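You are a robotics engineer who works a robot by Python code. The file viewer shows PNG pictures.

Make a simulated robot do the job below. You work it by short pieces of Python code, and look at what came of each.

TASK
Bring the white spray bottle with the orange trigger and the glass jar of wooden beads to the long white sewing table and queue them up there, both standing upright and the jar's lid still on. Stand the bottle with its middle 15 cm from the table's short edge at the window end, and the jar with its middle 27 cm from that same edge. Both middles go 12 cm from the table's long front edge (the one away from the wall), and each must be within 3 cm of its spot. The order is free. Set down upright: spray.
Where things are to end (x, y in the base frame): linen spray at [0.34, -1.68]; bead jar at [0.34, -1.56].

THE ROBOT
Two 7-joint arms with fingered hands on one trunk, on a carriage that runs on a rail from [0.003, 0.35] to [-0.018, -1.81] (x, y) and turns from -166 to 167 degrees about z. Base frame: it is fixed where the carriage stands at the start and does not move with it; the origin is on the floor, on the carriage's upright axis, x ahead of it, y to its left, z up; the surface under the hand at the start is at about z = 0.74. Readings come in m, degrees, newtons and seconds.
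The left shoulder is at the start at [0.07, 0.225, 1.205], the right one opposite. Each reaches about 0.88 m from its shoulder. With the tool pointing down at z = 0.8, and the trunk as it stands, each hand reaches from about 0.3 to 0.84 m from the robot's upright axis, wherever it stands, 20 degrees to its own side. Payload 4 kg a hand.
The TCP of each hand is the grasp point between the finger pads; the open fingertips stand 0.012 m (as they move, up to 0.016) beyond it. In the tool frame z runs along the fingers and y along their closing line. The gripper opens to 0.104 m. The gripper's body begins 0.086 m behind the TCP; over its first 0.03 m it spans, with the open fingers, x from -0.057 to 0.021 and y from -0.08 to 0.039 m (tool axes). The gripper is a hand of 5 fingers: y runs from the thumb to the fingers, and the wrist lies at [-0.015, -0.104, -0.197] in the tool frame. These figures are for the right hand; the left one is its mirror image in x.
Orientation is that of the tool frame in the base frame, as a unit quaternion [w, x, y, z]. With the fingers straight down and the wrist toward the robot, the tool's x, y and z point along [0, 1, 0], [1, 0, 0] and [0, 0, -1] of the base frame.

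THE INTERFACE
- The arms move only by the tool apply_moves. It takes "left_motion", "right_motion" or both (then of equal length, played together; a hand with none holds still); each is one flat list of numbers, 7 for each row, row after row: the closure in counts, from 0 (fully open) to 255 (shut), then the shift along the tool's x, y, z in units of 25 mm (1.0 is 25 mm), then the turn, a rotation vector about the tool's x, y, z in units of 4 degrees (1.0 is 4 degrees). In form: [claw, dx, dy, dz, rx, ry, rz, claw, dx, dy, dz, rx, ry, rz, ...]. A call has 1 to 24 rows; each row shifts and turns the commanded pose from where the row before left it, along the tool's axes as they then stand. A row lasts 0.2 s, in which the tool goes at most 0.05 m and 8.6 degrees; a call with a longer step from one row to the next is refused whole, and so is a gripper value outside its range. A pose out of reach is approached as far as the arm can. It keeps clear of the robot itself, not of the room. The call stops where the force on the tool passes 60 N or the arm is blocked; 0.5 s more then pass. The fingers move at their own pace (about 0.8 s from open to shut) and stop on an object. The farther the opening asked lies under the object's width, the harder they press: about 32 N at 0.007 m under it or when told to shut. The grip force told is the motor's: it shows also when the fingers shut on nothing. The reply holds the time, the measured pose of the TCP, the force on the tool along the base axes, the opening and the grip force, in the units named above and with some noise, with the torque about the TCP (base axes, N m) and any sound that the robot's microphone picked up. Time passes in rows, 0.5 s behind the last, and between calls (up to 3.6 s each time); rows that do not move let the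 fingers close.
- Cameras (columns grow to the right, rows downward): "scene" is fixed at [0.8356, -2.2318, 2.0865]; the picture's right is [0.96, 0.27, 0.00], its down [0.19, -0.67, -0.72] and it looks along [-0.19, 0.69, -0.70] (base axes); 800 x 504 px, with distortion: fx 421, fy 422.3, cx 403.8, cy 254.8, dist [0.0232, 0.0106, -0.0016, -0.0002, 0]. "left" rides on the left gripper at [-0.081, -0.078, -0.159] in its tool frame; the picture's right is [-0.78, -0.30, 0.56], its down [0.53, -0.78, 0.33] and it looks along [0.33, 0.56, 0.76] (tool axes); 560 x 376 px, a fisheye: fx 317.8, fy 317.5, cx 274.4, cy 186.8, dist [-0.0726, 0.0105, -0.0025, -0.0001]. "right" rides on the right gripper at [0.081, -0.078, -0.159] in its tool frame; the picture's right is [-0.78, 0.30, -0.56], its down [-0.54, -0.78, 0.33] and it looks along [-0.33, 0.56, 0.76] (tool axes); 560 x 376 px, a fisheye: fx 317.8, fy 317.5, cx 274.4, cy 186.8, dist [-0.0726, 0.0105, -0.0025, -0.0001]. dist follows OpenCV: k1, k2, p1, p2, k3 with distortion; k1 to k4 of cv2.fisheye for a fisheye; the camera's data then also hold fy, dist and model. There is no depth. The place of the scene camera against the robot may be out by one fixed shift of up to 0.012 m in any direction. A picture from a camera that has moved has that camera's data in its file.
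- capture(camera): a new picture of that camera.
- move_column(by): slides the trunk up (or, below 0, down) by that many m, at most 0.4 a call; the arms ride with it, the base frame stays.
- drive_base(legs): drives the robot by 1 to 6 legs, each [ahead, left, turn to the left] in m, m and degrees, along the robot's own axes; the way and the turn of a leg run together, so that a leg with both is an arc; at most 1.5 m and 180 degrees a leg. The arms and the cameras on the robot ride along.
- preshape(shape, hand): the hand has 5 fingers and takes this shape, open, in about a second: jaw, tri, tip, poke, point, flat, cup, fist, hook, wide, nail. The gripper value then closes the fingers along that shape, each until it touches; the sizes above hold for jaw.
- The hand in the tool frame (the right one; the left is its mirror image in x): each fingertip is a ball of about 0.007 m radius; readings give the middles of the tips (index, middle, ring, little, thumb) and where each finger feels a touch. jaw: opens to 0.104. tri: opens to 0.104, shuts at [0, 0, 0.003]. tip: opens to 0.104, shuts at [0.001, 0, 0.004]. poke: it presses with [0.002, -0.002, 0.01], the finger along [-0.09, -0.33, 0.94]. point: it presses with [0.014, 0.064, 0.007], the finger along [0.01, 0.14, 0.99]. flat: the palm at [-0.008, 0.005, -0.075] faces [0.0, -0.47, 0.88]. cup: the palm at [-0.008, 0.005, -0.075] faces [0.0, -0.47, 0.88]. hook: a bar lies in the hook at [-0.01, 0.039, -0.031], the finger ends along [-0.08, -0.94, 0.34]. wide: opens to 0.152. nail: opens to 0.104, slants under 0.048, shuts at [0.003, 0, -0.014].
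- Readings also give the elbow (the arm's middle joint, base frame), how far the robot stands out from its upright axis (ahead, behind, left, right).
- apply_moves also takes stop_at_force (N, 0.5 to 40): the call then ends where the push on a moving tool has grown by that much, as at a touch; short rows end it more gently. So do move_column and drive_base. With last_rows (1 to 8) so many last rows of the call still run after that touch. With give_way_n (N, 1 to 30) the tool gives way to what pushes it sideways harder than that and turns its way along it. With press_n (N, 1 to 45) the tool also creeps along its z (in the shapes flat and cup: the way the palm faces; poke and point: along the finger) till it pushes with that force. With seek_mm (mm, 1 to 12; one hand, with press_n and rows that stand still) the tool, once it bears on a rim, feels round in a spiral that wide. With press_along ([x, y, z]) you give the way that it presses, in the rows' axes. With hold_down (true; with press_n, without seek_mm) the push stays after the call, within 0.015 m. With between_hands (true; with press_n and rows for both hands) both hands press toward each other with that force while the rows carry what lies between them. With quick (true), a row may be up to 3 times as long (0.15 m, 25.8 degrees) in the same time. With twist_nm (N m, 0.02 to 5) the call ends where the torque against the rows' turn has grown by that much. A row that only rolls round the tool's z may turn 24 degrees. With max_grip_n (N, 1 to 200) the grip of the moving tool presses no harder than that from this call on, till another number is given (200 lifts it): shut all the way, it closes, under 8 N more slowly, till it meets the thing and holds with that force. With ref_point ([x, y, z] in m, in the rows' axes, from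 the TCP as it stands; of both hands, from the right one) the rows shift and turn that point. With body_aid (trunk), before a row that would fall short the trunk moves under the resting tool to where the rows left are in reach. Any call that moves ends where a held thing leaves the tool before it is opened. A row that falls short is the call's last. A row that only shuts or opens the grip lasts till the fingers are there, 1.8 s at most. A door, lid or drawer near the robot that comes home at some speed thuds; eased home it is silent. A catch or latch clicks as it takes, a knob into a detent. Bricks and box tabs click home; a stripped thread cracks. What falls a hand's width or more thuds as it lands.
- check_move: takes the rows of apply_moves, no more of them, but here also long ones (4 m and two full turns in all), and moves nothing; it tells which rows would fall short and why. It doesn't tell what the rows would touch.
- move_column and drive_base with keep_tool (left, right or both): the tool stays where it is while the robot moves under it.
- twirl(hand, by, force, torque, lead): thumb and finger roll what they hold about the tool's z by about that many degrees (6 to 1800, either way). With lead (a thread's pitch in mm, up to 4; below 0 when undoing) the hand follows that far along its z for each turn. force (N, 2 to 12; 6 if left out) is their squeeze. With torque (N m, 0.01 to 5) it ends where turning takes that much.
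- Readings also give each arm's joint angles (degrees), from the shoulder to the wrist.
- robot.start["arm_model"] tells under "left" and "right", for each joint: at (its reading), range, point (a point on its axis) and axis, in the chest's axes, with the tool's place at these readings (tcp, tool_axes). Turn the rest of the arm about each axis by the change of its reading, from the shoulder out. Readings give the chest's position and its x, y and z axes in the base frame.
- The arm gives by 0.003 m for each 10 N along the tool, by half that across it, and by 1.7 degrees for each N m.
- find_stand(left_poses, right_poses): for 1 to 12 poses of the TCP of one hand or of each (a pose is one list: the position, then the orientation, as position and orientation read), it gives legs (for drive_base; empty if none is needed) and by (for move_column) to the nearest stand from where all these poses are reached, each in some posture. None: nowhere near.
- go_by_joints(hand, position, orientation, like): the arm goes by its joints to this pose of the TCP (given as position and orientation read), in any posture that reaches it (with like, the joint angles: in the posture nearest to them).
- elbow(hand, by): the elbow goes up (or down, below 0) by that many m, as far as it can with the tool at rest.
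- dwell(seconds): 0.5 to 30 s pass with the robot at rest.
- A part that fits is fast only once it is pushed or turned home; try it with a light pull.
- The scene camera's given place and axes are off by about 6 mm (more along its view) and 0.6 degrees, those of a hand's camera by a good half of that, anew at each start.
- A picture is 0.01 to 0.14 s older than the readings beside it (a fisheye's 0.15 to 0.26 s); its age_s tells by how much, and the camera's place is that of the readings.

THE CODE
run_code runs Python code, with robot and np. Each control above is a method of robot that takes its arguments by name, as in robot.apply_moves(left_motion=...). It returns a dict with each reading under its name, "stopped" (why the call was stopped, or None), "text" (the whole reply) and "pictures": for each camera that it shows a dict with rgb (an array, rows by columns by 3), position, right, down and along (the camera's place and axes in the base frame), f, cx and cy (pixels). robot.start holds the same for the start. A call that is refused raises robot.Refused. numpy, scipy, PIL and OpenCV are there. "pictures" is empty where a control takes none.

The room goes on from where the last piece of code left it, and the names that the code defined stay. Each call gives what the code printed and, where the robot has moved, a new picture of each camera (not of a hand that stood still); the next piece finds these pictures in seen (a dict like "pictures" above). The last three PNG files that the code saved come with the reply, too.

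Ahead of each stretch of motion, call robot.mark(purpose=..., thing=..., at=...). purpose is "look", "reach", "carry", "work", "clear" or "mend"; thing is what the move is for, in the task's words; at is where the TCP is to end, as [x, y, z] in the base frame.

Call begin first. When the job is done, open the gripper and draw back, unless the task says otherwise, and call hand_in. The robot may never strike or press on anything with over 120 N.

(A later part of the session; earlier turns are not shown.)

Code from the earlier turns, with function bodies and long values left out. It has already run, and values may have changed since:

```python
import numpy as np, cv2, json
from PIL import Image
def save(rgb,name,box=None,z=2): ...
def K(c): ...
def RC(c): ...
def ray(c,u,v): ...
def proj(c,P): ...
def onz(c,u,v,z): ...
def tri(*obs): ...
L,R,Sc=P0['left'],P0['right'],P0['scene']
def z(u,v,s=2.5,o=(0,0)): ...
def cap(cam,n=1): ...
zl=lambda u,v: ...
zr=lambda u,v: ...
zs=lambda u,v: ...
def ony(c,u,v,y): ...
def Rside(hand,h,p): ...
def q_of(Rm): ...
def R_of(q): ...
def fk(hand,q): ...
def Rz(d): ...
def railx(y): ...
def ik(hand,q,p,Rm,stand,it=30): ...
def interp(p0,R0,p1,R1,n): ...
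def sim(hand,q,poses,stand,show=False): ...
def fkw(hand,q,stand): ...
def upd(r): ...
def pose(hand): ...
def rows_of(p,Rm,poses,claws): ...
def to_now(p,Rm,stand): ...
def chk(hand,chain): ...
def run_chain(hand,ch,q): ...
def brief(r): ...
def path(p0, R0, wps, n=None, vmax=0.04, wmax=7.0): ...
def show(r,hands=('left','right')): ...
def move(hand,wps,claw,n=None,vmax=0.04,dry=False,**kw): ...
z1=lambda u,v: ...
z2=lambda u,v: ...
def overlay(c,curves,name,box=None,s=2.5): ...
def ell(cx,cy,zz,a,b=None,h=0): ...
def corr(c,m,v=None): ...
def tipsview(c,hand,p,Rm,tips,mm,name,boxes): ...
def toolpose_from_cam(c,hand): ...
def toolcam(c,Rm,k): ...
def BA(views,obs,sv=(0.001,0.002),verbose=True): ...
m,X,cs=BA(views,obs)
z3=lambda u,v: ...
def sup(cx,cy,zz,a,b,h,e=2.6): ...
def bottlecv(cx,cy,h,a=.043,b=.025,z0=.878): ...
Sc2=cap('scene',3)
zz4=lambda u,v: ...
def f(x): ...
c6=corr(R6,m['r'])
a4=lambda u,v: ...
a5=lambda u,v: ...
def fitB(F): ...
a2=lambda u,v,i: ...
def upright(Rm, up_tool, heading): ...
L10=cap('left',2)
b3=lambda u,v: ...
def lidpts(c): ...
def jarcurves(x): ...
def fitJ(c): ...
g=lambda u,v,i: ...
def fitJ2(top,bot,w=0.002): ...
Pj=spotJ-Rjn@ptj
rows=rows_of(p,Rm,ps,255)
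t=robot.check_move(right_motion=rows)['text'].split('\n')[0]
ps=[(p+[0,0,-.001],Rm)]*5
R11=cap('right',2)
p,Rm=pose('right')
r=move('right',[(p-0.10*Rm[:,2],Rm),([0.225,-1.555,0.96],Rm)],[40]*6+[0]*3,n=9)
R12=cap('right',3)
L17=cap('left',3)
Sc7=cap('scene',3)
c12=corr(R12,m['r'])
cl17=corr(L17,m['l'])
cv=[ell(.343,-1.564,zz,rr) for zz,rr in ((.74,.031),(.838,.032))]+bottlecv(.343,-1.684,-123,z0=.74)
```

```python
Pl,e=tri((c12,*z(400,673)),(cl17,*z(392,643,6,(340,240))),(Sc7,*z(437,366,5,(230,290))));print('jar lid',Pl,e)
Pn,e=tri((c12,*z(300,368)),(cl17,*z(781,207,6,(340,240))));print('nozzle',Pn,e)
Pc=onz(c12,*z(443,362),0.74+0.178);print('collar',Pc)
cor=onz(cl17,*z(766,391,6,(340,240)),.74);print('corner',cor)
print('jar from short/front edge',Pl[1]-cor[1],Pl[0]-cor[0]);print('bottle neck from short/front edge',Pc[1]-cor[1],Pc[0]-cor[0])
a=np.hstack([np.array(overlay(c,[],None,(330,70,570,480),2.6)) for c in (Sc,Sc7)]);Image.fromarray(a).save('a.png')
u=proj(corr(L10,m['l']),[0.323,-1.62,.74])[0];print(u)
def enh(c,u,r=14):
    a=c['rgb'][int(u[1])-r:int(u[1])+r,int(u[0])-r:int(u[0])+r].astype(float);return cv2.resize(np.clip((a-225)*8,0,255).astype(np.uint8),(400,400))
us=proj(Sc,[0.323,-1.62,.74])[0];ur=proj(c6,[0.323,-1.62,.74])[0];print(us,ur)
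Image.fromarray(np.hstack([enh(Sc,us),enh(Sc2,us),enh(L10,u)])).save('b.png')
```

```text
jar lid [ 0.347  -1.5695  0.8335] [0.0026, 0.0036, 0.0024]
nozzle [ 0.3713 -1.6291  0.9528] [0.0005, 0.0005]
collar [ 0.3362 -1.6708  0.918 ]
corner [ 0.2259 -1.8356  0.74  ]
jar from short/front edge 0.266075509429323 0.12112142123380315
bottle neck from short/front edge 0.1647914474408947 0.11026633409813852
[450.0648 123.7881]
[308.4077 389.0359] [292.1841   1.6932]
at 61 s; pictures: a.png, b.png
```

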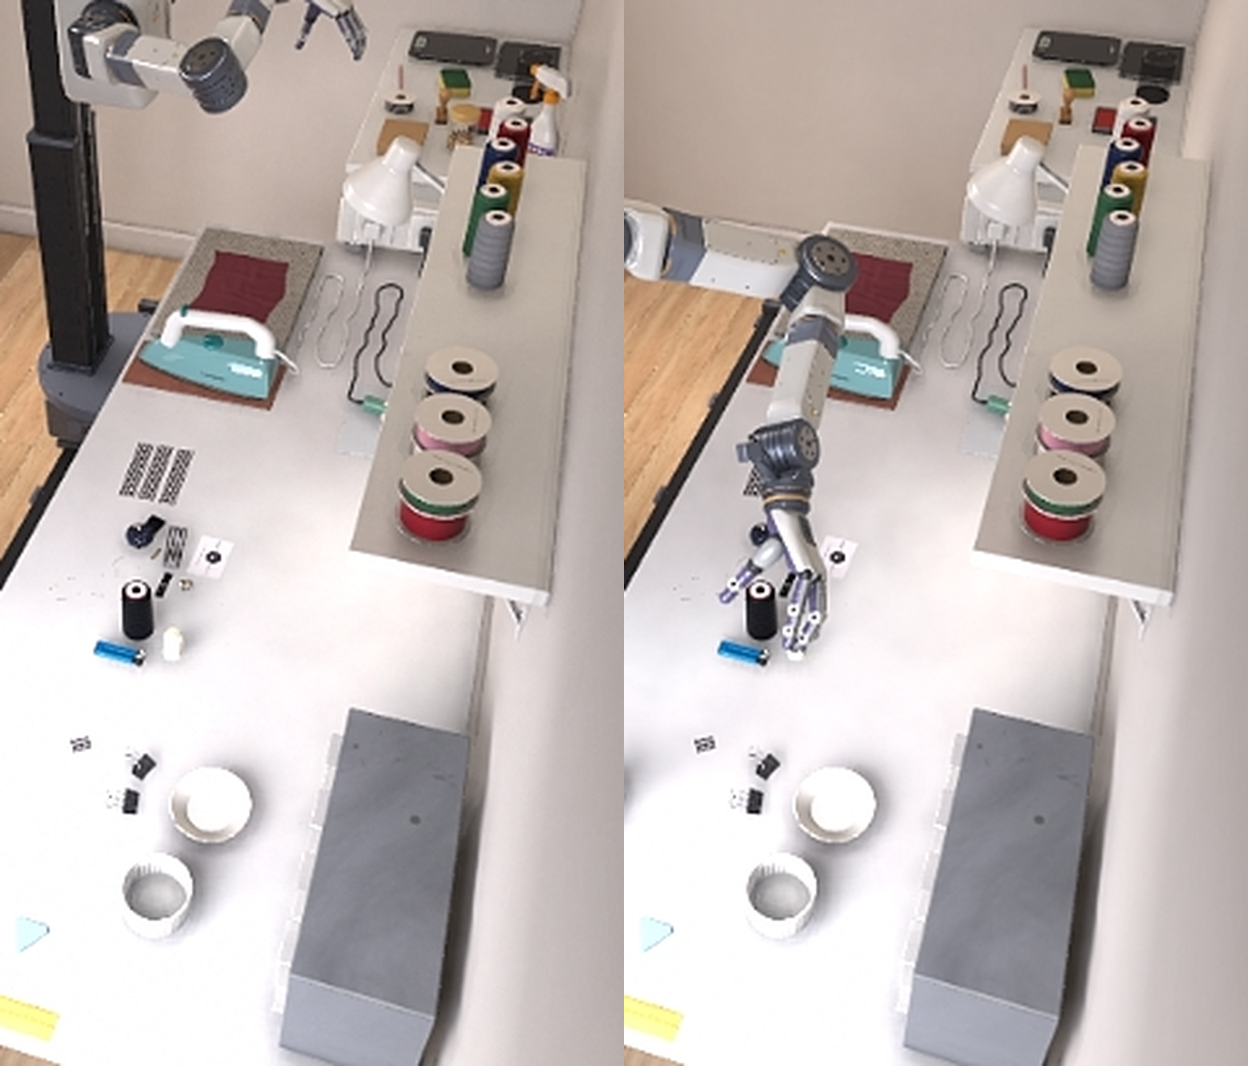

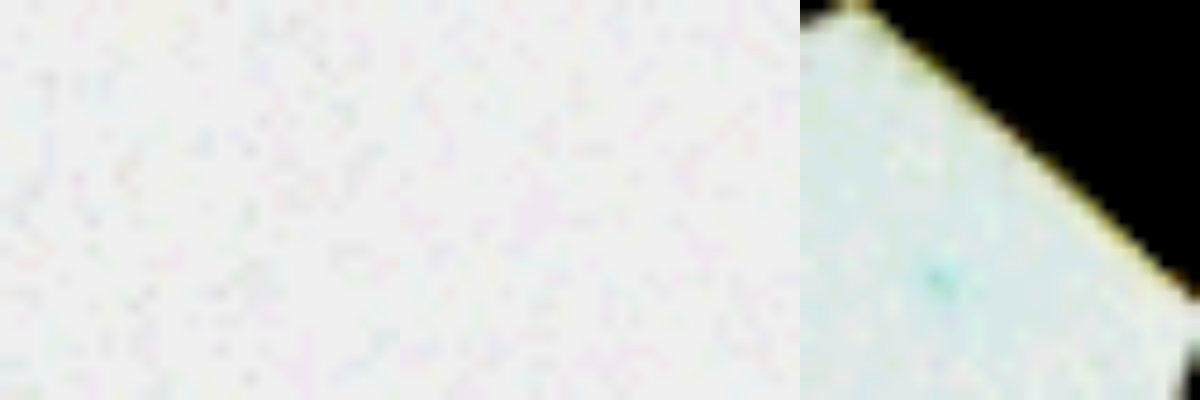

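Request:
hand_in()

```text
Handed in.
```

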